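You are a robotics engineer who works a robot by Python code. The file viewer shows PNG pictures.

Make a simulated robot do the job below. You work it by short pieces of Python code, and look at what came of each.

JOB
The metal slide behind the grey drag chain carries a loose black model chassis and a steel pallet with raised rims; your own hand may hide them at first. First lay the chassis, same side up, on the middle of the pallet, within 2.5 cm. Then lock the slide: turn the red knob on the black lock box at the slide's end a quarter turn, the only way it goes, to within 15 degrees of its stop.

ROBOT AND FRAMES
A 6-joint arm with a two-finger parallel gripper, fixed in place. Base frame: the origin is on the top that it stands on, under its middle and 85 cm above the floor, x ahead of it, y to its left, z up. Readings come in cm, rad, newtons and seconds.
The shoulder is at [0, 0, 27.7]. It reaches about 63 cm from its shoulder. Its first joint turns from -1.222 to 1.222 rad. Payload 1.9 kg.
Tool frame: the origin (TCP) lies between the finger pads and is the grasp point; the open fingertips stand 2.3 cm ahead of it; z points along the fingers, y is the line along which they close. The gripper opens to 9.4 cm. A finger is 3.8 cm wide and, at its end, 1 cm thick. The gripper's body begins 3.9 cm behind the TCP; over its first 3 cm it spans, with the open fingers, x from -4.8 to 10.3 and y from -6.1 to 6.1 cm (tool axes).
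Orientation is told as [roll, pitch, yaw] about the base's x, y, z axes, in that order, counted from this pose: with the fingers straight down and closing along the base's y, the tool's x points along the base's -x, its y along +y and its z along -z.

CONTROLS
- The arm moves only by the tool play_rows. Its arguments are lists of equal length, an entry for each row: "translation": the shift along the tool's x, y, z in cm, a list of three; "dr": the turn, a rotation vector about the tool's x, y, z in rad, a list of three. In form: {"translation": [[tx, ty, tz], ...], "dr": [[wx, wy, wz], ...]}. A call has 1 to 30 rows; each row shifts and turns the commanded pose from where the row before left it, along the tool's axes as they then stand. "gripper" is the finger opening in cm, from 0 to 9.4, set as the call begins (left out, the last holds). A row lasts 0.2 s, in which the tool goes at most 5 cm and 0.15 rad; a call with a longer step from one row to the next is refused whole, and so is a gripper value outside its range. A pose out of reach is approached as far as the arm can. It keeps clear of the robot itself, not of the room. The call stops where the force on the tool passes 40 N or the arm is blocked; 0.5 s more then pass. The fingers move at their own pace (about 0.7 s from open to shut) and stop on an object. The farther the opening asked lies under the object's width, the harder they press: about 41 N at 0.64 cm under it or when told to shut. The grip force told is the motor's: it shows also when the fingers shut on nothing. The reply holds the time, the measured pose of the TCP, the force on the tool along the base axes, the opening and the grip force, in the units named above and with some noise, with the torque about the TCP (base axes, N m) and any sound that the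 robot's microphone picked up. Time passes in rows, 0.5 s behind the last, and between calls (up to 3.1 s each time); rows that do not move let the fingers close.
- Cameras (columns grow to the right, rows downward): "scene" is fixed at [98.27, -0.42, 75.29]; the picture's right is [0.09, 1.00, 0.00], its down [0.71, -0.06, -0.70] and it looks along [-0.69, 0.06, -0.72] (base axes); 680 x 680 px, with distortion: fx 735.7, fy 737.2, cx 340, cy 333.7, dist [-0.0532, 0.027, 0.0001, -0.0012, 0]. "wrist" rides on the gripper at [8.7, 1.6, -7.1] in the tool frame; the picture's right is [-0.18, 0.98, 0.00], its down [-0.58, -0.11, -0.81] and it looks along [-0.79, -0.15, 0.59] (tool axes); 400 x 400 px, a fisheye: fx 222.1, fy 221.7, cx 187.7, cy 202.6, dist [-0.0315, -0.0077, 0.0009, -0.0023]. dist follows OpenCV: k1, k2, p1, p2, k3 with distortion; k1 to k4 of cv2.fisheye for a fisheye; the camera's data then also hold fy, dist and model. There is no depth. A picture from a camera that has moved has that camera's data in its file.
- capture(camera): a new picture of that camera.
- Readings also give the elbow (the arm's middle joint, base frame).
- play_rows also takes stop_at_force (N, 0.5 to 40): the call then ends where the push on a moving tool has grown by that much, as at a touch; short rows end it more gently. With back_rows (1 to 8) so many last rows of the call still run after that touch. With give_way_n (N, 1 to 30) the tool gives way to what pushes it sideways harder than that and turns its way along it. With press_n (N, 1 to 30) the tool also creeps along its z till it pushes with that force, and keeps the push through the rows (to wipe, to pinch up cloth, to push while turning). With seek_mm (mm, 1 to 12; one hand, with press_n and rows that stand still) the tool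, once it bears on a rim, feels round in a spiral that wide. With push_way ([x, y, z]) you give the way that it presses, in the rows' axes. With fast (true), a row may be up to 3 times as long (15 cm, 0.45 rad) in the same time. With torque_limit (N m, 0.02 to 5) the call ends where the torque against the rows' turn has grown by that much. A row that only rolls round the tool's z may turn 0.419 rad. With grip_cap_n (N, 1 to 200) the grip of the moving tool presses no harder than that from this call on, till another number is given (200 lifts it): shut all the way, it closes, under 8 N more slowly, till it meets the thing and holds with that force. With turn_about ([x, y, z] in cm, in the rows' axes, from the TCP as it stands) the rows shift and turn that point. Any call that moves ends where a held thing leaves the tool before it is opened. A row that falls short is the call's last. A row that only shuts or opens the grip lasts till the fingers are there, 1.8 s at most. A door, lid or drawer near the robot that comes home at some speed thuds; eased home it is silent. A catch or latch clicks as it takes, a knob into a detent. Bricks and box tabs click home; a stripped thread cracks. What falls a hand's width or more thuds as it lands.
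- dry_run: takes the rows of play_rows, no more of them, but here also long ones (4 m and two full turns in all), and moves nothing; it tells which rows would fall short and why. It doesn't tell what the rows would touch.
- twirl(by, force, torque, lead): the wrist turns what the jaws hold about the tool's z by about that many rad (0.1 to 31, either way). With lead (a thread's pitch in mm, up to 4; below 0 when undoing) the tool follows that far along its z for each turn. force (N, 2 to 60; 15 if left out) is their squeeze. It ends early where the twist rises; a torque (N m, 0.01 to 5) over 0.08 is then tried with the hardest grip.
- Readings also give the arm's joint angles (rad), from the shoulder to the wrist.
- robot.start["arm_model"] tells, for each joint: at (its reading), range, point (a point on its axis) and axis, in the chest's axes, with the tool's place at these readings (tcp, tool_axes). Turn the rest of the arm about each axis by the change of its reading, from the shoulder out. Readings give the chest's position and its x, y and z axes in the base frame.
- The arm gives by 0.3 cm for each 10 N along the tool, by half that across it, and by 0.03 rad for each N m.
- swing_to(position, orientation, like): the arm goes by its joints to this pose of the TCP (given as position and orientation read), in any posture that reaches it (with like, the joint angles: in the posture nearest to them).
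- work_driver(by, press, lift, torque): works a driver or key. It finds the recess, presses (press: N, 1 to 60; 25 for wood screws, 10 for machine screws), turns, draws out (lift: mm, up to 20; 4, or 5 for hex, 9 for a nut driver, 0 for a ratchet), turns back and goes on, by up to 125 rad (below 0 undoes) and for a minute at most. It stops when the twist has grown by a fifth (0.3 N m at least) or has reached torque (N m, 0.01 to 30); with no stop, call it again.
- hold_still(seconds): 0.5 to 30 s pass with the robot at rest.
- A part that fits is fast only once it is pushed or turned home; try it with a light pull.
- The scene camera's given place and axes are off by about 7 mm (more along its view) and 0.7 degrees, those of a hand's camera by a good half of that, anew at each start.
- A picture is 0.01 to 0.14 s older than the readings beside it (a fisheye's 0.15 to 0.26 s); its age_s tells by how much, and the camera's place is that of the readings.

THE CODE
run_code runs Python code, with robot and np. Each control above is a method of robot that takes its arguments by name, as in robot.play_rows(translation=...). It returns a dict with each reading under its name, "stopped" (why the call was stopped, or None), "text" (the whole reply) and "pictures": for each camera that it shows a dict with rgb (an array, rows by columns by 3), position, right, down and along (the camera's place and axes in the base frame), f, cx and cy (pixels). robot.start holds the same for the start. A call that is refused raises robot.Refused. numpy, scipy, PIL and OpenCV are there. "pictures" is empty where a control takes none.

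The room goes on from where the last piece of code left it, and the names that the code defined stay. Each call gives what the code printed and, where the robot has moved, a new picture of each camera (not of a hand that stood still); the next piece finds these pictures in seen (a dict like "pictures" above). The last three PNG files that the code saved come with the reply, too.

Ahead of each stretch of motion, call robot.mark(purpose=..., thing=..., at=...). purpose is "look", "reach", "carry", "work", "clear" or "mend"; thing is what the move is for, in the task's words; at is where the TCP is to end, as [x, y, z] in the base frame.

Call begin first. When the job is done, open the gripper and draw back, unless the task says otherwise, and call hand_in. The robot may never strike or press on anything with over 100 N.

Request:
begin()

```text
The code runs in /workdir/runs/start0.
clock: 0.0
position: [27.99, -1.73, 36.12]
orientation: [0.0, 0.0, 0.002]
wrist_force: [0.1, 0.4, -0.1]
moment: [0.02, 0.02, -0.01]
finger_gap: 9.4
grasp_force: 0.0
joint angles: [0.061, 0.206, 0.0, 1.466, -0.55, 1.77, -0.611]
elbow: [7.38, -0.44, 52.4]
chest position: [0.06, 0.1, 27.71]
chest axes: [[1.0, 0.0004, 0.0], [-0.0004, 1.0, 0.0], [0.0, 0.0, 1.0]]
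at 0 s; pictures: scene, wrist
```

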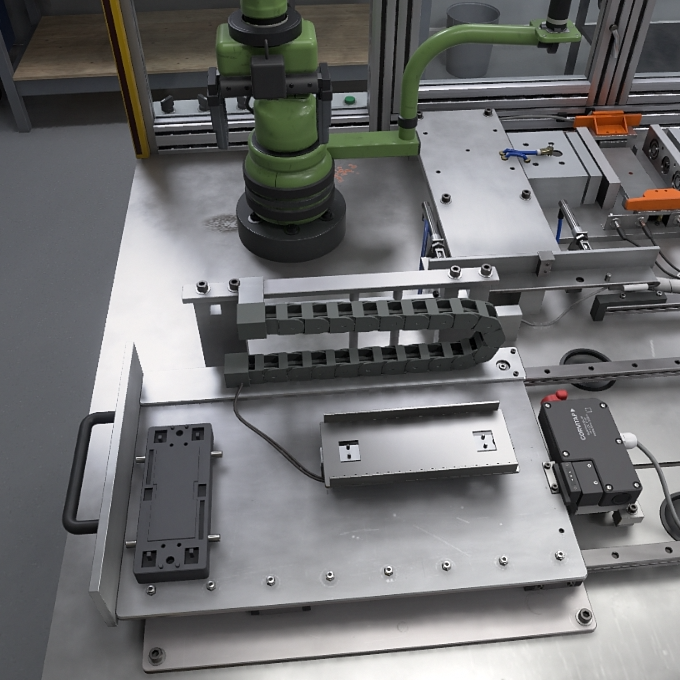

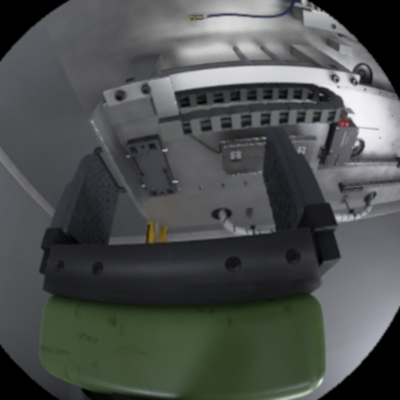

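```python
import cv2, json
from PIL import Image
st=robot.start
for k,v in st.items():
    if k!='pictures': print(k, v)
for c,p in st['pictures'].items():
    print(c,{k:v for k,v in p.items() if k!='rgb'})
def crop(img,x0,y0,x1,y1,s,name):
    a=img[y0:y1,x0:x1]
    a=cv2.resize(a,None,fx=s,fy=s,interpolation=cv2.INTER_CUBIC)
    Image.fromarray(a).save(name)
S0=st['pictures']['scene']; W0=st['pictures']['wrist']
crop(S0['rgb'],90,400,260,620,5,'a.png')
crop(S0['rgb'],300,380,540,510,5,'b.png')
crop(S0['rgb'],510,360,680,550,6,'c.png')
```

```text
stopped None
text clock: 0.0
position: [27.99, -1.73, 36.12]
orientation: [0.0, 0.0, 0.002]
wrist_force: [0.1, 0.4, -0.1]
moment: [0.02, 0.02, -0.01]
finger_gap: 9.4
grasp_force: 0.0
joint angles: [0.061, 0.206, 0.0, 1.466, -0.55, 1.77, -0.611]
elbow: [7.38, -0.44, 52.4]
chest position: [0.06, 0.1, 27.71]
chest axes: [[1.0, 0.0004, 0.0], [-0.0004, 1.0, 0.0], [0.0, 0.0, 1.0]]
clock 0.0
position [27.99, -1.73, 36.12]
orientation [0.0, 0.0, 0.002]
wrist_force [0.1, 0.4, -0.1]
moment [0.02, 0.02, -0.01]
finger_gap 9.4
grasp_force 0.0
joint angles [0.061, 0.206, 0.0, 1.466, -0.55, 1.77, -0.611]
elbow [7.38, -0.44, 52.4]
chest position [0.06, 0.1, 27.71]
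chest axes [[1.0, 0.0004, 0.0], [-0.0004, 1.0, 0.0], [0.0, 0.0, 1.0]]
arm_model {'at': [0.06091, 0.20595, 0.0, 1.46555, -0.54943, 1.77046, -0.61087], 'range': [[-1.18682, 1.18682], [-1.46608, 2.05949], [0.0, 0.0], [0.03491, 2.56563], [-2.86234, 2.86234], [-2.86234, 2.86234], [-3.00197, 3.00197]], 'point': [[0.0, 0.0, -10.7], [0.0, 0.0, 0.0], [1.58, -0.1, 7.57], [7.63, -0.47, 24.72], [14.31, -0.87, 26.49], [27.98, -1.71, 25.11], [27.98, -1.71, 19.11]], 'axis': [[0.0, 0.0, -1.0], [0.0609, 0.9981, 0.0], [0.0, 0.0, 0.0], [0.0609, 0.9981, 0.0], [0.9931, -0.0606, -0.1005], [0.4963, 0.7096, -0.5002], [0.0009, -0.0007, -1.0]], 'slides': [False, False, False, False, False, False, False], 'tcp': [27.99, -1.72, 8.41], 'tool_axes': [[-1.0, -0.0011, -0.0009], [-0.0011, 1.0, -0.0007], [0.0009, -0.0007, -1.0]]}
scene {'position': array([98.27, -0.42, 75.29]), 'right': array([0.0889, 0.996 , 0.    ]), 'down': array([ 0.7149, -0.0638, -0.6963]), 'along': array([-0.6936,  0.0619, -0.7177]), 'f': 735.7, 'cx': 340.0, 'cy': 333.7, 'fy': 737.2, 'dist': array([-0.0532,  0.027 ,  0.0001, -0.0012,  0.    ]), 'model': 'radial', 'age_s': 0.027}
wrist {'position': array([19.33, -0.15, 43.19]), 'right': array([ 0.1828,  0.9832, -0.0018]), 'down': array([ 0.582 , -0.1067,  0.8062]), 'along': array([ 0.7924, -0.1484, -0.5917]), 'f': 222.1, 'cx': 187.7, 'cy': 202.6, 'fy': 221.7, 'dist': array([-0.0315, -0.0077,  0.0009, -0.0023]), 'model': 'fisheye', 'age_s': 0.225}
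at 0 s; pictures: a.png, b.png, c.png
```

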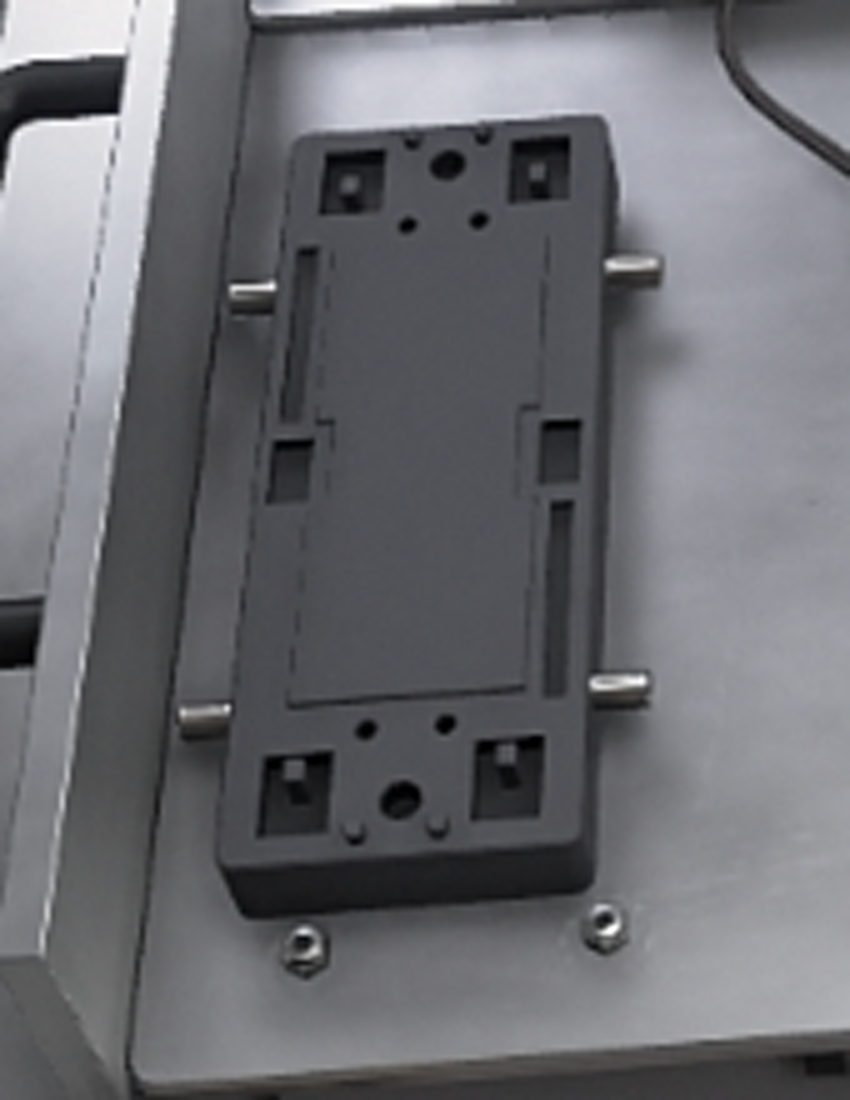

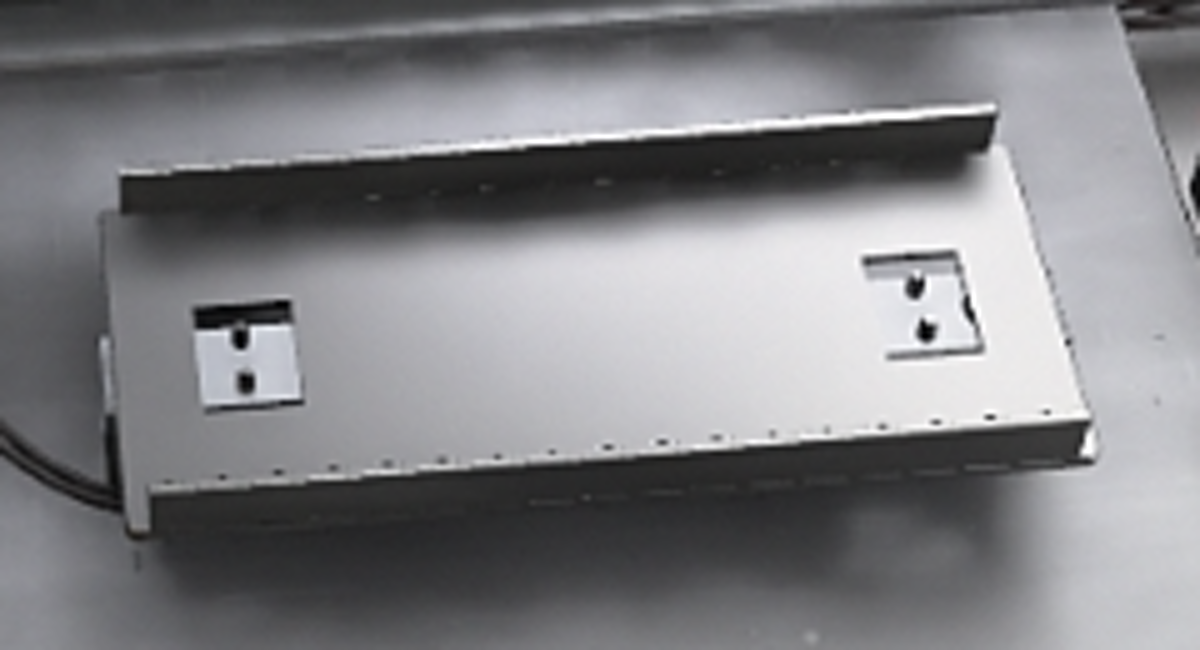

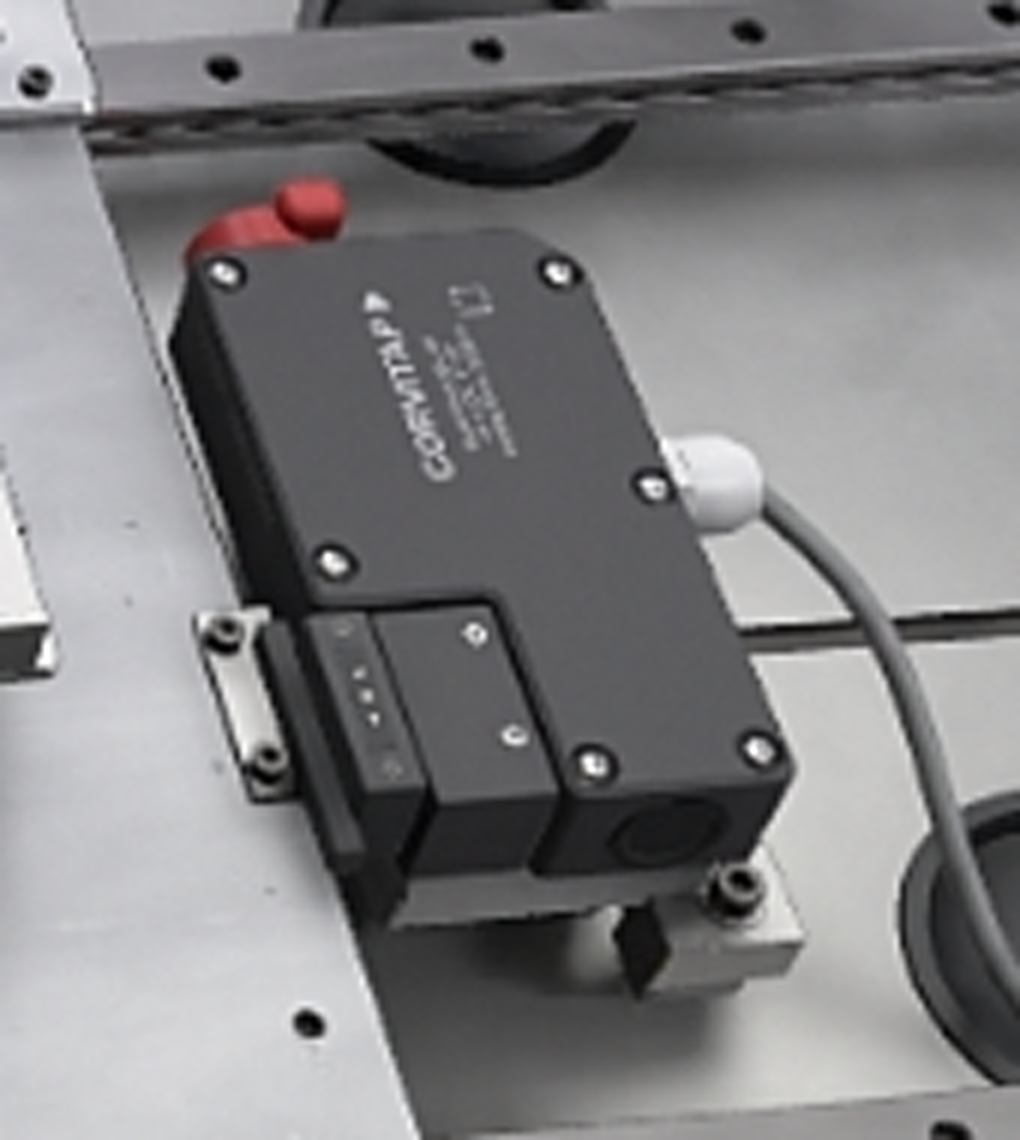

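```python
crop(W0['rgb'],300,90,390,190,10,'a.png')
crop(W0['rgb'],90,110,210,220,8,'b.png')
crop(W0['rgb'],0,0,400,400,3,'c.png')
```

```text
at 0 s; pictures: a.png, b.png, c.png
```

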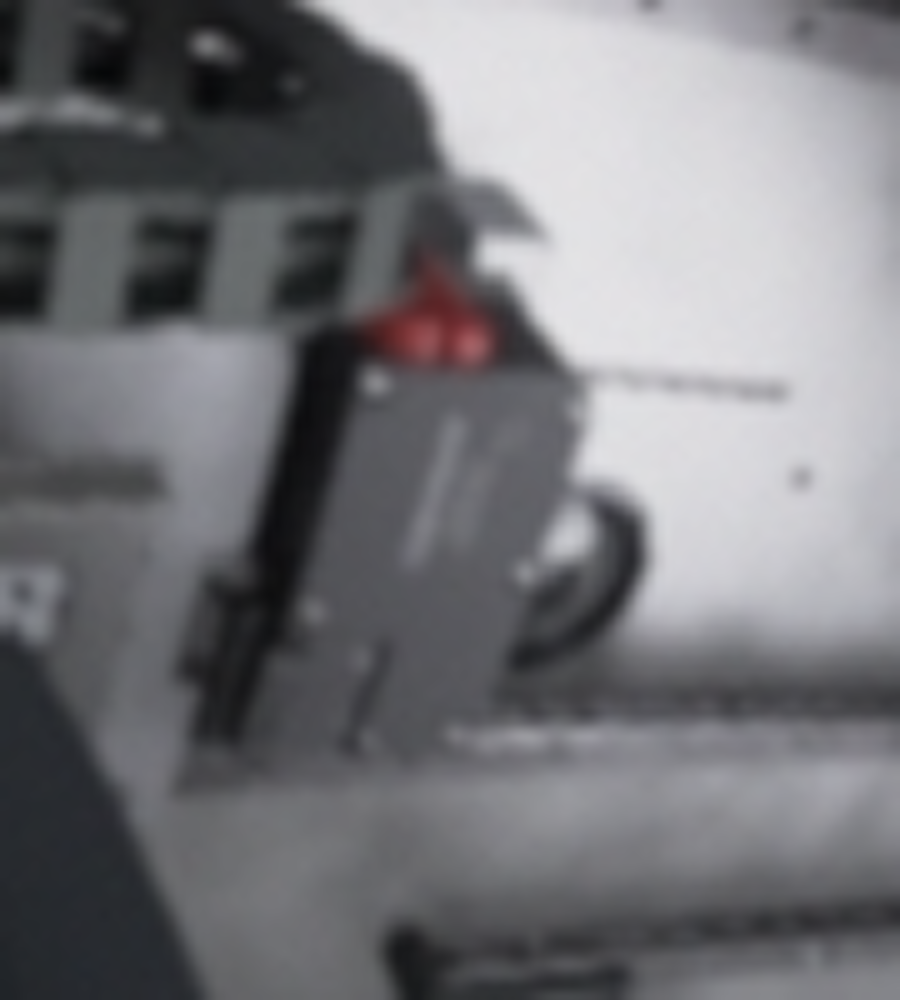

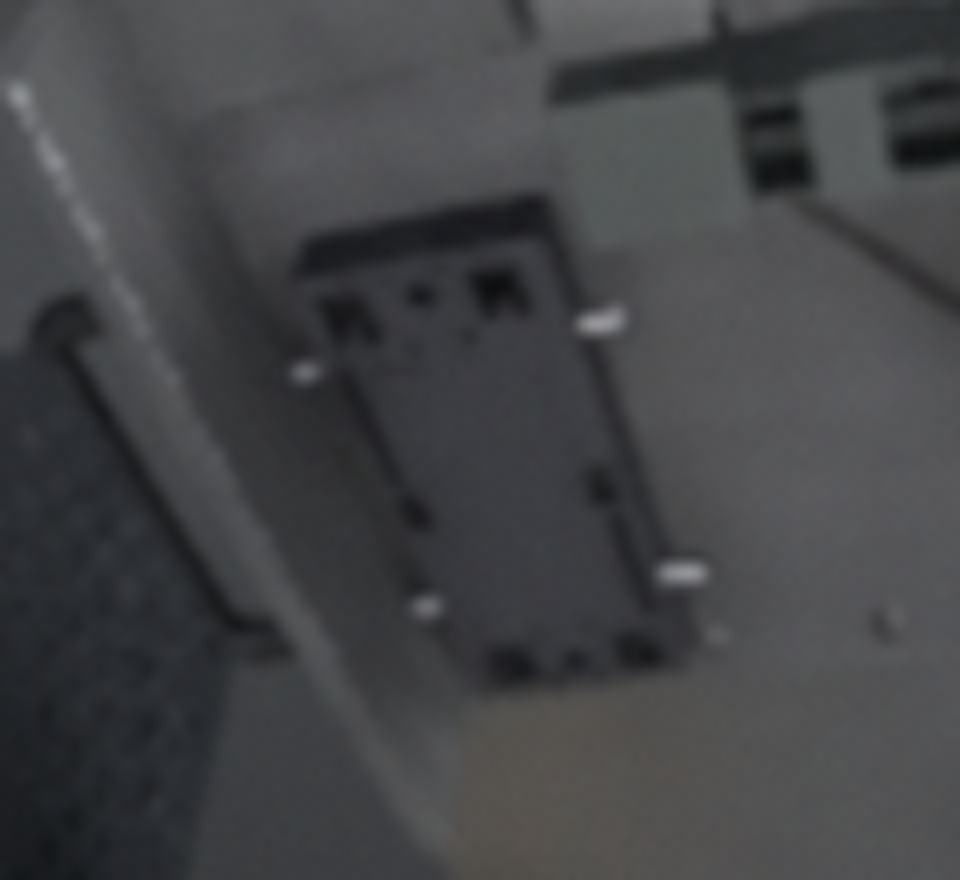

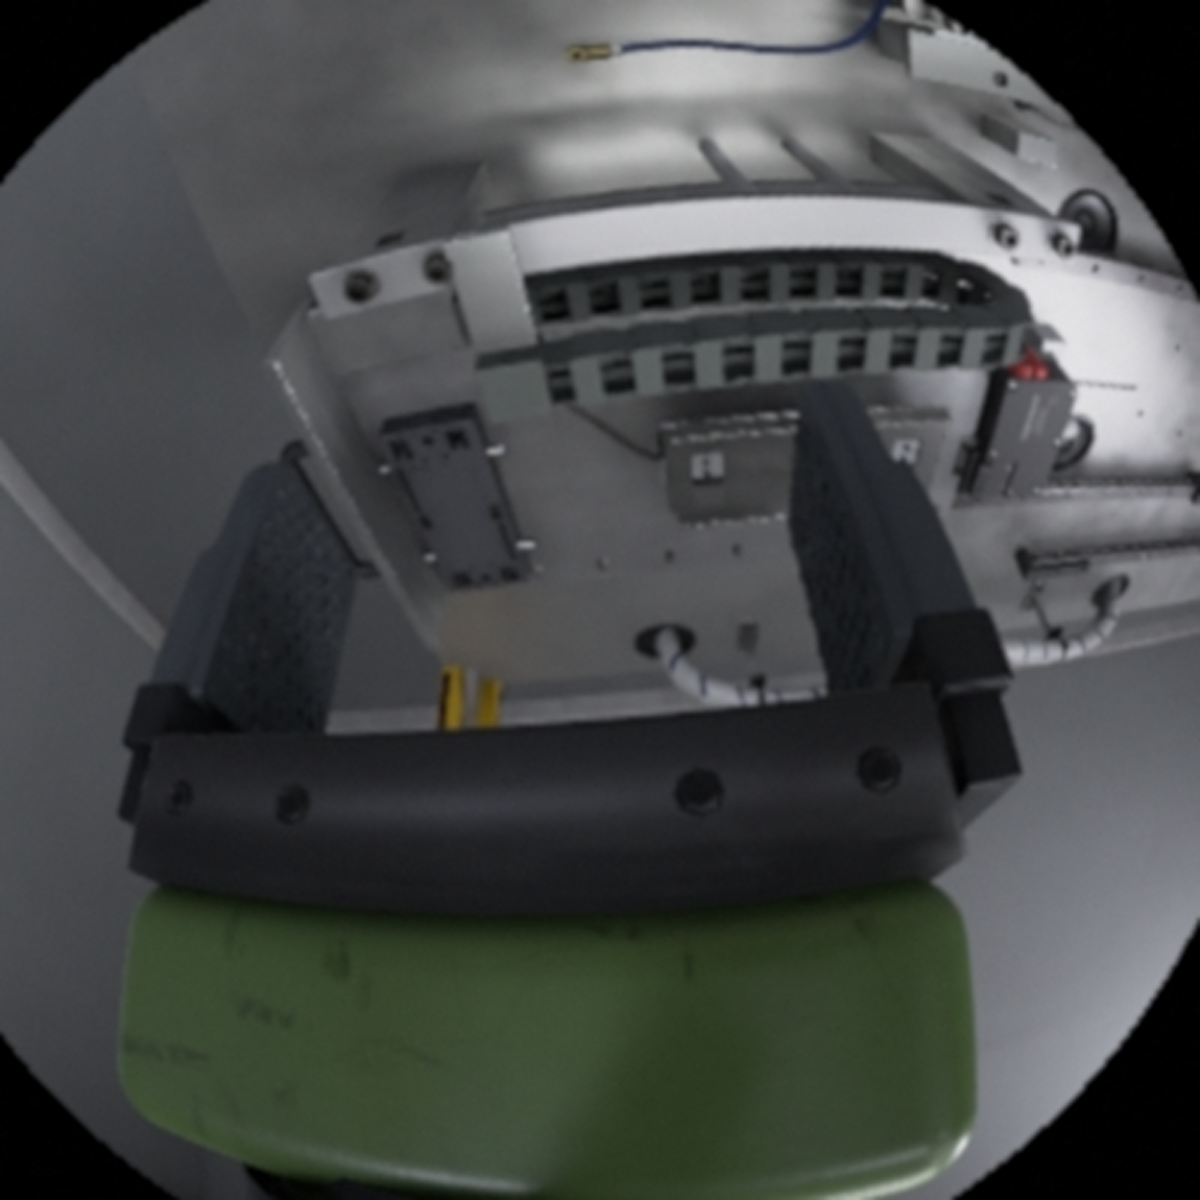

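```python
from scipy.spatial.transform import Rotation as Rot
np.set_printoptions(precision=2,suppress=True,linewidth=150)
def Kof(p): return np.array([[p['f'],0,p['cx']],[0,p['fy'],p['cy']],[0,0,1.]])
def Rof(p):
    R=np.array([p['right'],p['down'],p['along']],float).T
    u,s,vt=np.linalg.svd(R); return u@vt
def ray(p,uv):
    pt=np.array(uv,float).reshape(1,1,2)
    if p['model']=='fisheye':
        n=cv2.fisheye.undistortPoints(pt,Kof(p),np.array(p['dist'],float).reshape(4,1))[0,0]
    else:
        n=cv2.undistortPoints(pt,Kof(p),np.array(p['dist'],float))[0,0]
    d=Rof(p)@np.array([n[0],n[1],1.]); return np.array(p['position'],float), d/np.linalg.norm(d)
def proj(p,X):
    X=np.atleast_2d(np.array(X,float))
    c=(X-np.array(p['position']))@Rof(p)
    if p['model']=='fisheye':
        r=np.hypot(c[:,0],c[:,1]); th=np.arctan2(r,c[:,2]); k=p['dist']
        td=th*(1+k[0]*th**2+k[1]*th**4+k[2]*th**6+k[3]*th**8)
        return np.c_[p['f']*td*c[:,0]/r+p['cx'],p['fy']*td*c[:,1]/r+p['cy']]
    return cv2.projectPoints(c,np.zeros(3),np.zeros(3),Kof(p),np.array(p['dist'],float))[0][:,0]
def tri(obs):
    A=np.zeros((3,3));b=np.zeros(3);rs=[]
    for p,uv in obs:
        o,d=ray(p,uv);M=np.eye(3)-np.outer(d,d);A+=M;b+=M@o;rs.append((o,M))
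    X=np.linalg.solve(A,b)
    return X,[float(np.round(np.linalg.norm(M@(X-o)),2)) for o,M in rs]
def onz(p,uv,z):
    o,d=ray(p,uv); return o+d*(z-o[2])/d[2]
def un(x0,y0,s): return lambda u,v:(x0+(u+.5)/s-.5,y0+(v+.5)/s-.5)
sa=un(90,400,5); sb=un(300,380,5); sc=un(510,360,6)
wa=un(300,90,10); wb=un(90,110,8); wc=un(0,0,3)
pairs={
'ch hole far(robot side)':(sa(447,164),wb(421,294)),
'ch hole near':(sa(400,800),wb(576,659)),
'pin L1':(sa(252,297),wb(305,372)),
'pin R1':(sa(634,268),wb(601,321)),
'pin L2':(sa(205,718),wb(427,606)),
'pin R2':(sa(620,686),wb(682,572)),
'sq L':(sa(290,470),wb(415,512)),
'sq R':(sa(560,452),wb(600,485)),
'pal sqL':(sb(247,355),wc(707,467)),
'pal sqR':(sb(922,305),wc(905,450)),
'box screw1':(sc(225,272),wa(376,381)),
'box screw2':(sc(558,272),wa(578,405)),
'box screw3':(sc(333,562),wa(314,608)),
'box screw4':(sc(652,487),wa(527,572)),
'knob ball':(sc(312,207),wa(470,343)),
'bolt1':((202,287),wc(360,287)),
'bolt2':((234,285),wc(437,266)),
'bolt3':((455,271),wc(1005,235)),
'bolt4':((486,270),wc(1063,241)),
'nut3':((270,580),wc(603,563)),
'nut4':((330,575),wc(670,555)),
'nut5':((388,570),wc(737,549)),
'plate top corner':((134,343),wc(273,362)),
}
for k,(a,b) in pairs.items(): print(k,*tri([(S0,a),(W0,b)]))
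```

```text
ch hole far(robot side) [ 46.24 -14.64   7.05] [0.32, 0.32]
ch hole near [ 61.98 -14.7    6.92] [0.36, 0.36]
pin L1 [ 48.85 -19.11   6.14] [0.42, 0.42]
pin R1 [ 48.9  -10.43   6.16] [0.35, 0.35]
pin L2 [ 59.34 -19.05   6.12] [0.38, 0.38]
pin R2 [ 59.37 -10.53   6.12] [0.41, 0.41]
sq L [ 54.15 -17.52   7.09] [0.33, 0.33]
sq R [ 54.2  -11.78   7.07] [0.36, 0.36]
pal sqL [51.39  4.43  8.18] [0.33, 0.33]
pal sqR [51.42 19.71  8.08] [0.24, 0.24]
box screw1 [46.18 28.84  6.89] [0.14, 0.14]
box screw2 [46.75 35.56  6.84] [0.1, 0.1]
box screw3 [53.15 28.93  6.91] [0.13, 0.13]
box screw4 [52.05 35.6   6.96] [0.06, 0.06]
knob ball [44.84 31.07  7.12] [0.04, 0.04]
bolt1 [ 30.41 -11.6   14.96] [0.33, 0.33]
bolt2 [30.39 -7.74 14.91] [0.35, 0.35]
bolt3 [30.56 19.86 14.98] [0.18, 0.18]
bolt4 [30.45 23.96 14.81] [0.07, 0.07]
nut3 [64.19 -4.76  5.11] [0.3, 0.3]
nut4 [64.2   1.27  5.07] [0.35, 0.35]
nut5 [64.27  7.22  5.17] [0.3, 0.3]
plate top corner [ 35.07 -20.24  10.86] [0.43, 0.43]
at 0 s; pictures: none, as the robot has not moved
```

```python
def stack(cam,n=6):
    ps=[robot.capture(camera=cam)['pictures'][cam] for i in range(n)]
    p=dict(ps[-1]); p['rgb']=np.mean([q['rgb'].astype(float) for q in ps],0).round().astype(np.uint8)
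    for k in ('position','right','down','along'): p[k]=np.mean([q[k] for q in ps],0)
    return p
S0s=stack('scene',4); W0s=stack('wrist',4)
for n,uv in dict(c1=sa(293,135),c2=sa(607,115),c3=sa(583,842),c4=sa(216,866)).items(): print(n,onz(S0,uv,7.0))
for n,uv in dict(b3=sa(590,890),b4=sa(243,917)).items():
    for z in (4,4.5,5): print(n,z,onz(S0,uv,z))
for n,uv in dict(p1=sb(104,212),p2=sb(1007,147),p3=sb(1097,458),p4=sb(128,535)).items(): print(n,onz(S0,uv,8.2))
for n,uv in dict(r1=sb(121,174),r2=sb(997,104),r3=sb(1088,418),r4=sb(150,490)).items(): print(n,onz(S0,uv,9.5))
for n,uv in dict(r1b=sb(121,212),r2b=sb(990,150),r3b=sb(1080,460),r4b=sb(151,532)).items(): print(n,onz(S0,uv,8.2))
for n,uv in dict(s1=sa(250,30),s2=sa(130,1075)).items(): print(n,onz(S0,uv,4.6))
crop(S0s['rgb'],50,330,190,640,4,'a.png')
crop(S0s['rgb'],190,0,370,280,4,'b.png')
crop(S0s['rgb'],420,240,680,440,4,'c.png')
```

```text
c1 [ 45.18 -17.94   7.  ]
c2 [ 45.23 -10.7    7.  ]
c3 [ 63.33 -10.63   7.  ]
c4 [ 63.24 -17.87   7.  ]
b3 4 [ 62.87 -10.9    4.  ]
b3 4.5 [ 63.12 -10.83   4.5 ]
b3 5 [ 63.36 -10.75   5.  ]
b4 4 [ 62.87 -17.97   4.  ]
b4 4.5 [ 63.12 -17.85   4.5 ]
b4 5 [ 63.37 -17.73   5.  ]
p1 [47.17  1.9   8.2 ]
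p2 [47.19 22.89  8.2 ]
p3 [55.74 22.81  8.2 ]
p4 [55.74  1.81  8.2 ]
r1 [47.13  2.31  9.5 ]
r2 [46.93 22.51  9.5 ]
r3 [55.55 22.42  9.5 ]
r4 [55.51  2.3   9.5 ]
r1b [47.2   2.29  8.2 ]
r2b [47.24 22.48  8.2 ]
r3b [55.75 22.43  8.2 ]
r4b [55.71  2.3   8.2 ]
s1 [ 39.99 -19.9    4.6 ]
s2 [ 66.31 -19.74   4.6 ]
at 0 s; pictures: a.png, b.png, c.png
```

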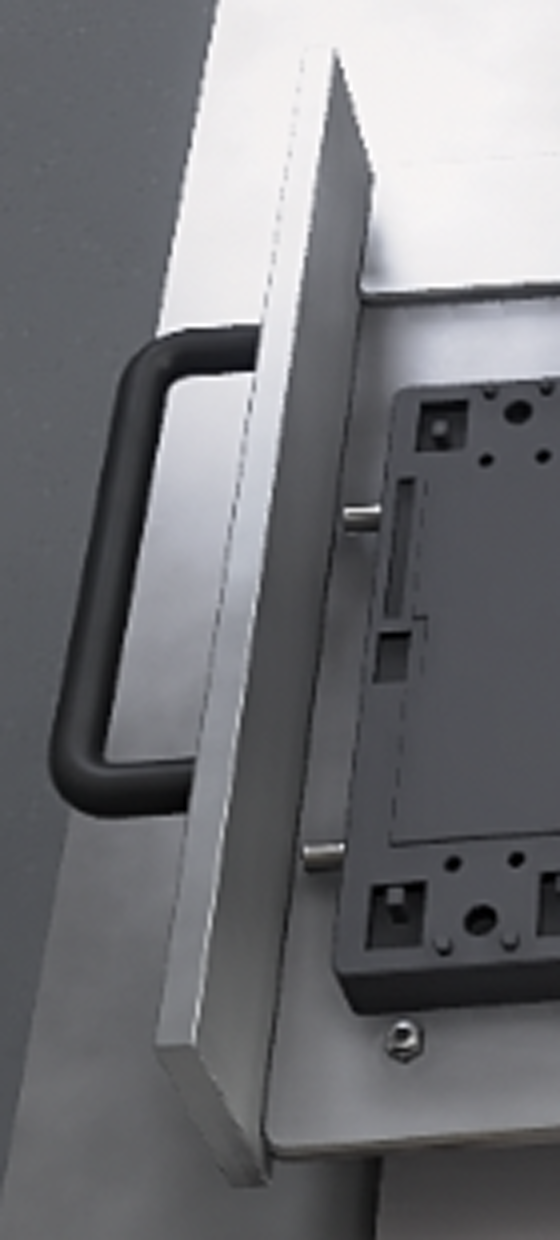

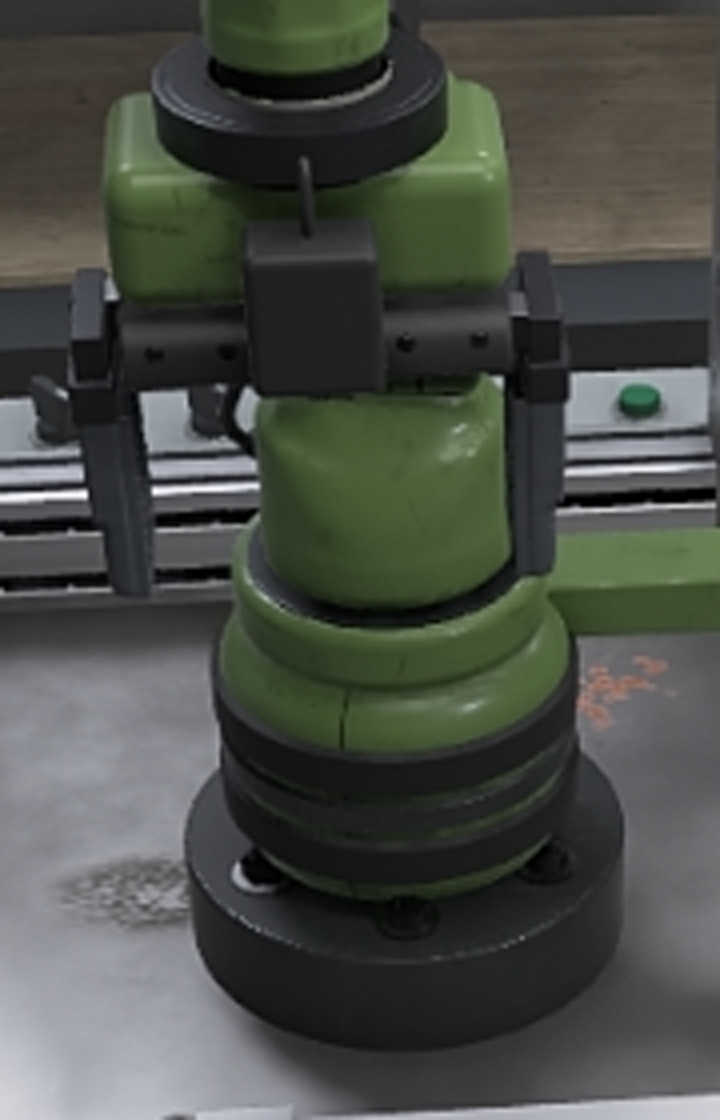

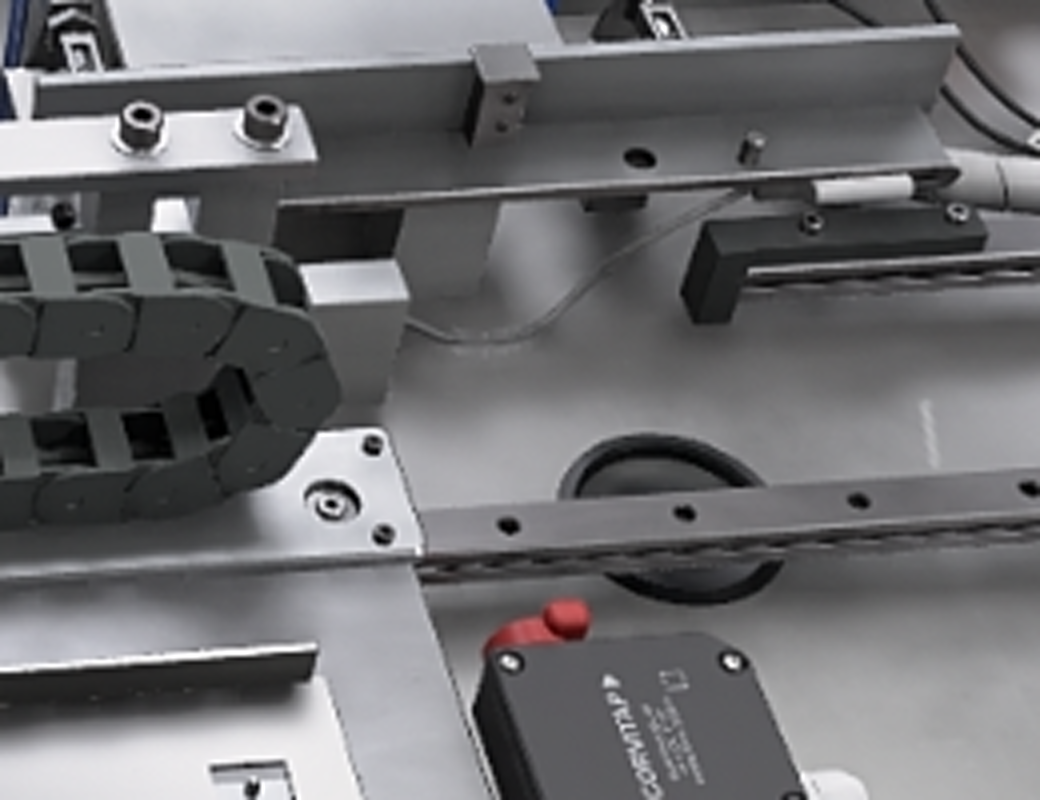

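```python
R0=np.diag([-1.,1,-1])
def Rt(o): return Rot.from_euler('xyz',o).as_matrix()@R0
def rpy(R): return Rot.from_matrix(R@R0.T).as_euler('xyz')
AM=st['arm_model']; CH=np.array([0,0,27.7])
def fk(q):
    R=np.eye(3);t=np.zeros(3);pts=[]
    for i in range(7):
        p=np.array(AM['point'][i]);a=np.array(AM['axis'][i])
        pts.append(R@p+t+CH)
        if np.linalg.norm(a)<.5: continue
        Ri=Rot.from_rotvec(a/np.linalg.norm(a)*(q[i]-AM['at'][i])).as_matrix()
        t=t+R@(p-Ri@p);R=R@Ri
    return R@np.array(AM['tcp'])+t+CH, R@np.array(AM['tool_axes']).T, pts
from scipy.optimize import least_squares
def ik(P,R,q0):
    idx=[0,1,3,4,5,6]
    def f(x):
        q=np.zeros(7);q[idx]=x;p,r,_=fk(q)
        return np.r_[p-P,20*Rot.from_matrix(r@R.T).as_rotvec()]
    lo=np.array(AM['range'])[idx,0];hi=np.array(AM['range'])[idx,1]; lo[2]=0.215
    s=least_squares(f,np.clip(np.array(q0)[idx],lo+1e-4,hi-1e-4),bounds=(lo,hi));q=np.zeros(7);q[idx]=s.x
    return q,np.linalg.norm(s.fun)
def wcd(P,R): return np.linalg.norm(np.array(P)-16.7*R[:,2]-CH)
def overlay(p,polys,box,s,name,gain=1.0):
    x0,y0,x1,y1=box
    a=cv2.resize(p['rgb'][y0:y1,x0:x1],None,fx=s,fy=s,interpolation=cv2.INTER_CUBIC)
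    a=np.clip(a.astype(float)*gain,0,255).astype(np.uint8).copy()
    for P in polys:
        uv=(proj(p,P)-[x0,y0]+.5)*s-.5
        if len(uv)==1: cv2.circle(a,tuple(int(round(v)) for v in uv[0]),3,(0,255,255),1)
        else: cv2.polylines(a,[np.round(uv*16).astype(np.int32)],False,(255,255,0),1,cv2.LINE_AA,4)
    Image.fromarray(a).save(name)
def dens(P,n=8):
    P=np.array(P,float);return np.vstack([np.linspace(P[i],P[i+1],n) for i in range(len(P)-1)])
def fingers(P,R,g):
    out=[]
    for s in (-1,1):
        y=s*g/2;y2=s*(g/2+1)
        out.append(dens([[-1.9,y,-3.9],[-1.9,y,2.3],[1.9,y,2.3],[1.9,y,-3.9]])@R.T+P)
        out.append(dens([[-1.9,y,2.3],[-1.9,y2,2.3],[1.9,y2,2.3],[1.9,y,2.3]])@R.T+P)
    return out
P=np.array(st['position']);R=Rt(st['orientation'])
overlay(W0s,fingers(P,R,9.4),(20,100,360,300),4,'a.png',1.6)
overlay(S0s,fingers(P,R,9.4),(190,40,350,170),7,'b.png',1.4)
sd=un(50,330,4)
def ony(p,uv,y):
    o,d=ray(p,uv); return o+d*(y-o[1])/d[1]
def onx(p,uv,x):
    o,d=ray(p,uv); return o+d*(x-o[0])/d[0]
print(ony(S0,sd(335,47),-19.9),ony(S0,sd(194,1045),-19.75),ony(S0,sd(271,1182),-19.75),ony(S0,sd(374,180),-19.9))
for uv in [(183,287),(183,300),(497,277),(492,265),(240,280),(263,278),(238,302),(263,302)]: print(uv,onz(S0,uv,14.1))
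for uv in [(237,305),(237,323),(266,321)]: print(uv,onz(S0,uv,13))
for uv in [(224,355),(224,373),(249,372)]: print(uv,onz(S0,uv,7.5))
print(tri([(S0,(237,323)),(W0,wc(488,424))]),tri([(S0,(183,300)),(W0,wc(322,312))]))
```

```text
[ 35.12 -19.9   10.91] [ 66.99 -19.75  11.34] [ 66.89 -19.75   3.46] [ 35.1  -19.9    4.77]
(183, 287) [ 29.41 -13.77  14.1 ]
(183, 300) [ 31.77 -13.63  14.1 ]
(497, 277) [31.02 25.4  14.1 ]
(492, 265) [28.7  25.31 14.1 ]
(240, 280) [28.75 -6.74 14.1 ]
(263, 278) [28.63 -3.88 14.1 ]
(238, 302) [32.73 -6.96 14.1 ]
(263, 302) [33.   -3.95 14.1 ]
(237, 305) [32.08 -7.2  13.  ]
(237, 323) [35.21 -7.17 13.  ]
(266, 321) [35.18 -3.7  13.  ]
(224, 355) [35.16 -9.34  7.5 ]
(224, 373) [38.15 -9.28  7.5 ]
(249, 372) [38.26 -6.24  7.5 ]
(array([38.76, -7.22, 16.65]), [0.45, 0.45]) (array([ 31.49, -14.15,  14.13]), [0.52, 0.52])
at 0 s; pictures: a.png, b.png
```

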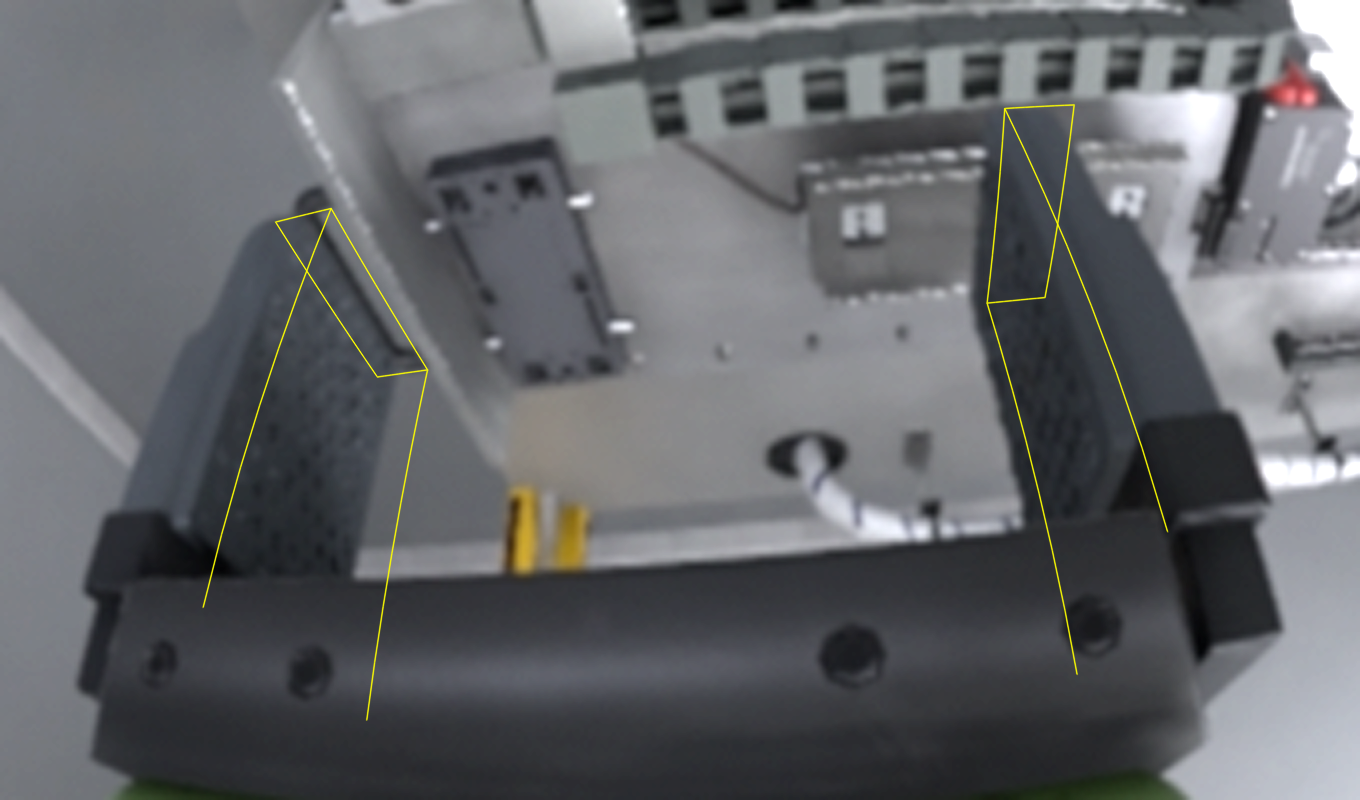

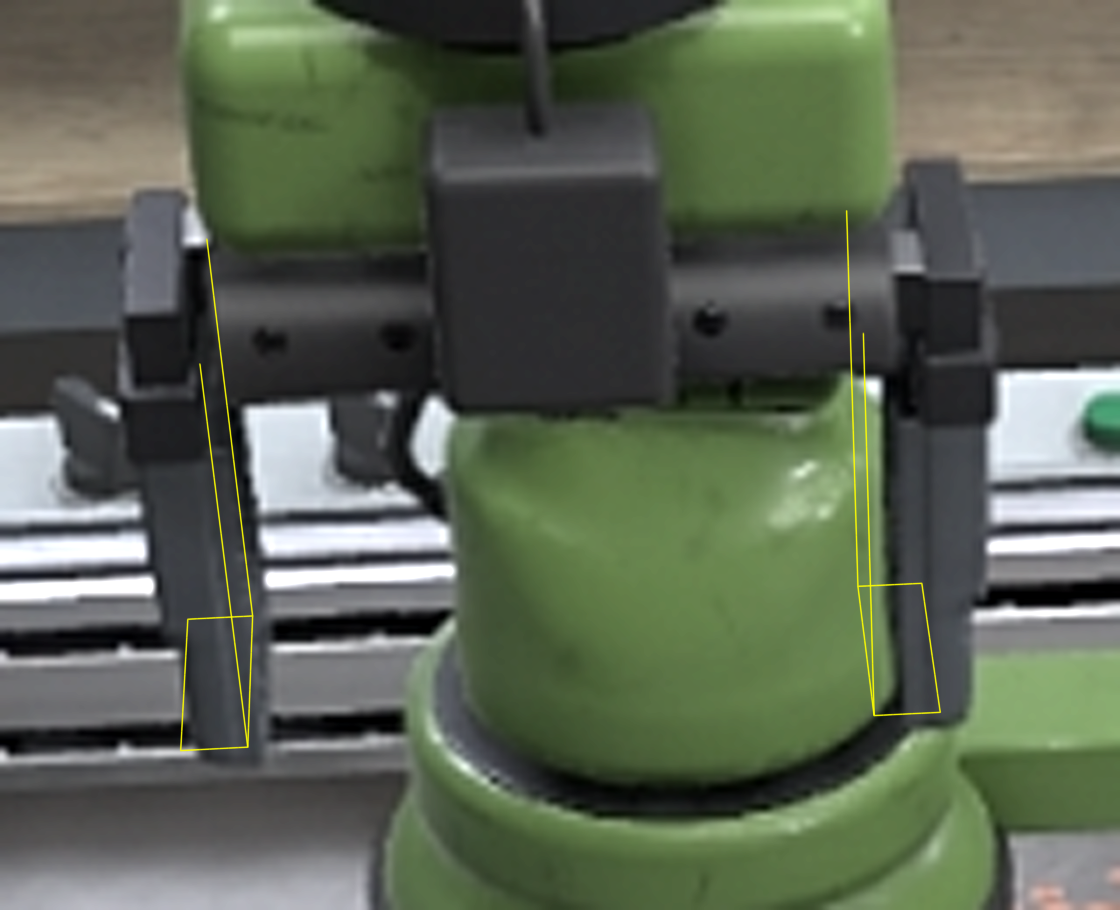

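```python
D=np.pi/180
def Rx(a): return Rot.from_euler('x',a).as_matrix()
def Ry(a): return Rot.from_euler('y',a).as_matrix()
def Rz(a): return Rot.from_euler('z',a).as_matrix()
cur=dict(P=np.array(st['position']),R=Rt(st['orientation']),q=np.array(st['joint angles']))
def rows(poses,P=None,R=None):
    P=cur['P'] if P is None else P;R=cur['R'] if R is None else R
    T=[];Dr=[]
    for p,r in poses:
        T.append((R.T@(np.array(p)-P)).tolist());Dr.append(Rot.from_matrix(R.T@r).as_rotvec().tolist());P=np.array(p);R=r
    return dict(translation=T,dr=Dr)
for d,h,th in [(7.8,3.5,10),(7.8,3.5,14),(2.2,3.8,33),(2.2,3.8,37)]:
    Pg=np.array([54.15-d,-14.65,4.7+h]);Rg=Rt([0,-th*D,0])
    print('grip',d,th,wcd(Pg,Rg),ik(Pg,Rg,cur['q']))
    print(robot.dry_run(**rows([(Pg+[0,0,10],Rg),(Pg,Rg)]))['text'])
    for ph in (0,13,16,19):
        Rc=Ry(-ph*D)@Rz(90*D)
        Pp=np.array([47.7,12.1,8.2])+Rc@np.array([-d,-3.6,h]);Rp=Rc@Rg
        print('   place',ph,Pp,wcd(Pp,Rp),ik(Pp,Rp,cur['q']))
        print('   ',robot.dry_run(**rows([(Pp,Rp)]))['text'])
```

```text
grip 7.8 10 45.954942096566185 (array([ 0.33,  1.44,  0.  ,  0.45, -0.3 ,  1.28, -0.71]), np.float64(9.440102842457612e-14))
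would fall short: row 1 (row 1: the arm is stretched; short by 0.3 cm and 0.0 rad; another posture of the arm reaches the last pose)
   place 0 [51.3  4.3 11.7] 51.32104232684438 (array([-0.03,  1.47,  0.  ,  0.22, -0.29,  1.59, -2.03]), np.float64(3.8863716559996555))
    would fall short: row 1 (row 1: the arm is stretched; short by 7.2 cm and 0.332 rad; no clear posture reaches the last pose from here; it does with the tool turned by [0.0, -0.524, -0.087] rad about the base axes)
   place 13 [50.42  4.3  12.42] 46.747701640139624 (array([-0.03,  1.46,  0.  ,  0.22, -0.24,  1.45, -2.02]), np.float64(0.37586438043669496))
    would fall short: row 1 (row 1: the arm is stretched; short by 0.7 cm and 0.035 rad; no clear posture reaches the last pose from here; it does with the tool turned by [0.017, -0.262, -0.052] rad about the base axes)
   place 16 [50.2   4.3  12.56] 45.68891151871516 (array([-0.03,  1.32,  0.  ,  0.53, -0.13,  1.19, -1.97]), np.float64(1.4037092425688557e-14))
    every row is in reach
   place 19 [49.96  4.3  12.68] 44.635121505188245 (array([-0.03,  1.23,  0.  ,  0.75, -0.04,  0.98, -1.95]), np.float64(6.487986354230074e-14))
    every row is in reach
grip 7.8 14 44.895595843217784 (array([ 0.33,  1.33,  0.  ,  0.7 , -0.17,  1.02, -0.66]), np.float64(1.8717167398647628e-10))
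every row is in reach
   place 0 [51.3  4.3 11.7] 51.301063743669914 (array([-0.01,  1.47,  0.  ,  0.22, -0.22,  1.59, -2.07]), np.float64(3.8711285053712614))
    would fall short: row 1 (row 1: the arm is stretched; short by 7.0 cm and 0.314 rad; no clear posture reaches the last pose from here; it does with the tool turned by [0.0, -0.506, -0.122] rad about the base axes)
   place 13 [50.42  4.3  12.42] 46.778799125391515 (array([-0.01,  1.47,  0.  ,  0.22, -0.16,  1.46, -2.07]), np.float64(0.3999469061645848))
    would fall short: row 1 (row 1: the arm is stretched; short by 0.7 cm and 0.035 rad; no clear posture reaches the last pose from here; it does with the tool turned by [0.017, -0.262, -0.07] rad about the base axes)
   place 16 [50.2   4.3  12.56] 45.73218844107175 (array([-0.01,  1.33,  0.  ,  0.52, -0.05,  1.21, -2.05]), np.float64(3.720695902173914e-14))
    every row is in reach
   place 19 [49.96  4.3  12.68] 44.69067140050763 (array([-0.01,  1.24,  0.  ,  0.74,  0.06,  1.  , -2.05]), np.float64(9.21392121054845e-13))
    every row is in reach
grip 2.2 33 45.58632261284446 (array([ 0.33,  1.44,  0.  ,  0.56,  0.13,  0.72, -0.72]), np.float64(2.7899215751779716e-13))
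every row is in reach
   place 0 [51.3  9.9 12. ] 51.33427299828752 (array([-0.02,  1.51,  0.  ,  0.22,  0.13,  1.56, -2.1 ]), np.float64(3.9019340688333903))
    would fall short: row 1 (row 1: the arm is stretched; short by 6.1 cm and 0.297 rad; no clear posture reaches the last pose from here)
   place 13 [50.35  9.9  12.71] 47.22818953215063 (array([-0.02,  1.51,  0.  ,  0.22,  0.19,  1.45, -2.19]), np.float64(0.7496385323723568))
    would fall short: row 1 (row 1: the arm is stretched; short by 1.1 cm and 0.052 rad; no clear posture reaches the last pose from here; it does with the tool turned by [0.07, -0.436, -0.279] rad about the base axes)
   place 16 [50.11  9.9  12.85] 46.28052425025437 (array([-0.02,  1.51,  0.  ,  0.22,  0.21,  1.42, -2.21]), np.float64(0.014007842403040184))
    every row is in reach
   place 19 [49.87  9.9  12.97] 45.33857242486319 (array([-0.02,  1.33,  0.  ,  0.62,  0.39,  1.15, -2.31]), np.float64(2.6420688018141985e-14))
    every row is in reach
grip 2.2 37 44.772521919086245 (array([ 0.34,  1.38,  0.  ,  0.73,  0.33,  0.53, -0.83]), np.float64(1.4708567050147534e-12))
every row is in reach
   place 0 [51.3  9.9 12. ] 51.354604035918186 (array([ 0.  ,  1.53,  0.  ,  0.22,  0.2 ,  1.56, -2.14]), np.float64(3.917447014673082))
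    would fall short: row 1 (row 1: the arm is stretched; short by 5.9 cm and 0.279 rad; no clear posture reaches the last pose from here)
   place 13 [50.35  9.9  12.71] 47.394824894345476 (array([ 0.  ,  1.52,  0.  ,  0.22,  0.26,  1.46, -2.24]), np.float64(0.8783148126905488))
    would fall short: row 1 (row 1: the arm is stretched; short by 1.3 cm and 0.07 rad; no clear posture reaches the last pose from here; it does with the tool turned by [0.07, -0.419, -0.314] rad about the base axes)
   place 16 [50.11  9.9  12.85] 46.481669437625605 (array([ 0.  ,  1.52,  0.  ,  0.22,  0.28,  1.44, -2.27]), np.float64(0.17052264928970012))
    would fall short: row 1 (row 1: the arm is stretched; short by 0.4 cm and 0.017 rad; no clear posture reaches the last pose from here; it does with the tool turned by [0.035, -0.209, -0.157] rad about the base axes)
   place 19 [49.87  9.9  12.97] 45.57432454706177 (array([ 0.  ,  1.37,  0.  ,  0.56,  0.44,  1.22, -2.37]), np.float64(7.181147951926133e-12))
    every row is in reach
at 0 s; pictures: scene, wrist
```

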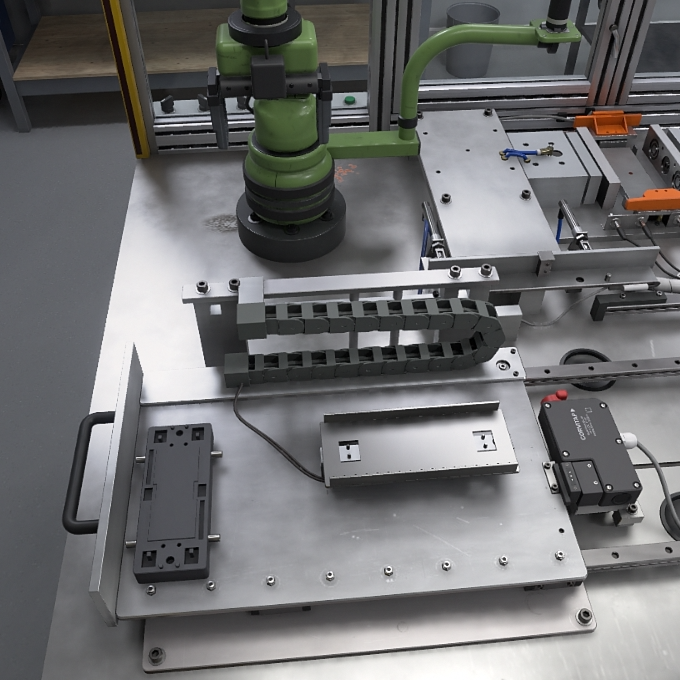

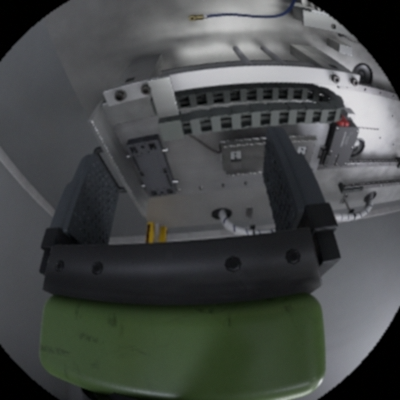

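```python
from scipy.spatial.transform import Slerp
from scipy.special import comb
LOG=[]
def upd(r,show=True):
    cur['Pm']=np.array(r['position']);cur['Rm']=Rt(r['orientation']);cur['q']=np.array(r['joint angles']);LOG.append(r)
    if show: print(r['text'])
def play(poses,show=True,**kw):
    r=robot.play_rows(**rows(poses),**kw);upd(r,show)
    if r['stopped'] or 'press_n' in kw or 'give_way_n' in kw: cur['P']=cur['Pm'];cur['R']=cur['Rm']
    else: cur['P']=np.array(poses[-1][0],float);cur['R']=poses[-1][1]
    return r
def ease(n):
    t=np.arange(1,n+1)/n; return 3*t**2-2*t**3
def bez(C,s):
    C=np.array(C,float);m=len(C)-1
    return sum(comb(m,i)*s**i*(1-s)**(m-i)*C[i] for i in range(m+1))
def path(ctrl,R1,n,P0=None,Ra=None):
    P0=cur['P'] if P0 is None else P0;Ra=cur['R'] if Ra is None else Ra
    sl=Slerp([0,1],Rot.from_matrix([Ra,R1]))
    return [(bez([P0]+list(ctrl),s),sl(min(s,1)).as_matrix()) for s in ease(n)]
def check(poses):
    r=rows(poses);print('max step',np.linalg.norm(r['translation'],axis=1).max().round(2),np.linalg.norm(r['dr'],axis=1).max().round(3),'max wc',round(max(wcd(*p) for p in poses),2))
    print(robot.dry_run(**r)['text'])
Rg=Rt([0,-13*D,0]);Ph=np.array([45.8,-14.65,17.0])
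ps=path([[43,-14,30],Ph],Rg,12);check(ps)
robot.mark(purpose='reach',thing='black model chassis',at=Ph.tolist())
r=play(ps,gripper=8.0)
```

```text
max step 3.82 0.028 max wc 44.91
every row is in reach
clock: 2.9
position: [45.81, -14.88, 16.87]
orientation: [-0.003, -0.223, 0.004]
wrist_force: [-0.1, -0.1, -1.1]
moment: [0.03, -0.01, 0.03]
finger_gap: 8.03
grasp_force: 0.1
joint angles: [0.337, 1.143, 0.0, 0.693, -0.281, 1.292, -0.73]
elbow: [22.99, -7.9, 36.22]
joints allow a turn about the tool's z of: [3.665, -2.269]
chest position: [0.06, 0.1, 27.71]
chest axes: [[1.0, 0.0, 0.0], [0.0, 1.0, 0.0], [0.0, 0.0, 1.0]]
at 3 s; pictures: scene, wrist
```

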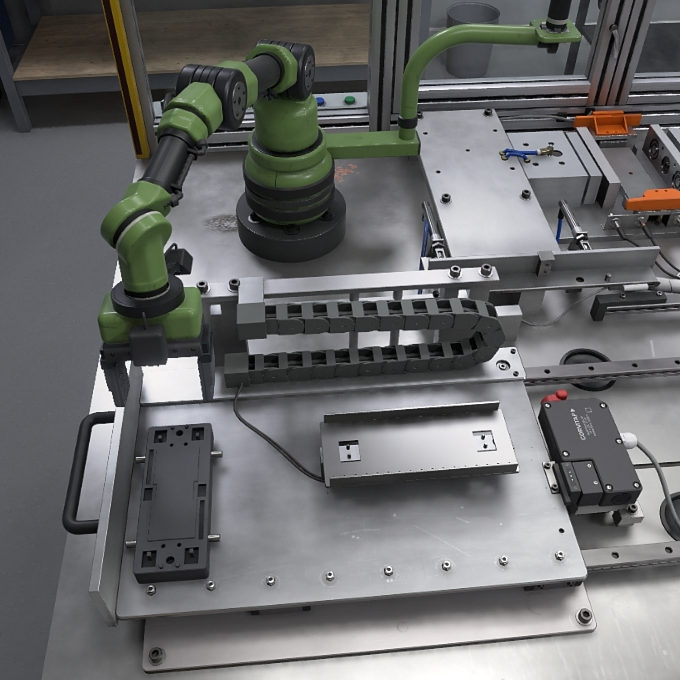

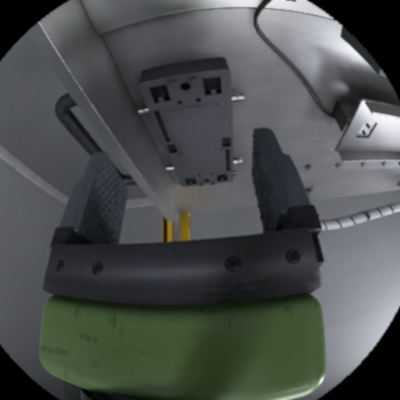

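```python
S1=stack('scene',4);W1=stack('wrist',6)
r=robot.capture(camera='wrist');print(r['text'])
print(W1['position'],W1['along'])
def crop2(img,x0,y0,x1,y1,s,name,gam=0.7):
    a=cv2.resize(img[y0:y1,x0:x1],None,fx=s,fy=s,interpolation=cv2.INTER_CUBIC)
    Image.fromarray((255*(a/255.)**gam).astype(np.uint8)).save(name)
crop2(W1['rgb'],90,40,290,220,6,'a.png')
crop2(W1['rgb'],280,80,400,200,8,'b.png')
crop2(S1['rgb'],85,230,245,450,5,'c.png')
```

```text
taken
[ 35.86 -13.17  22.06] [ 0.9  -0.15 -0.4 ]
at 3 s; pictures: a.png, b.png, c.png
```

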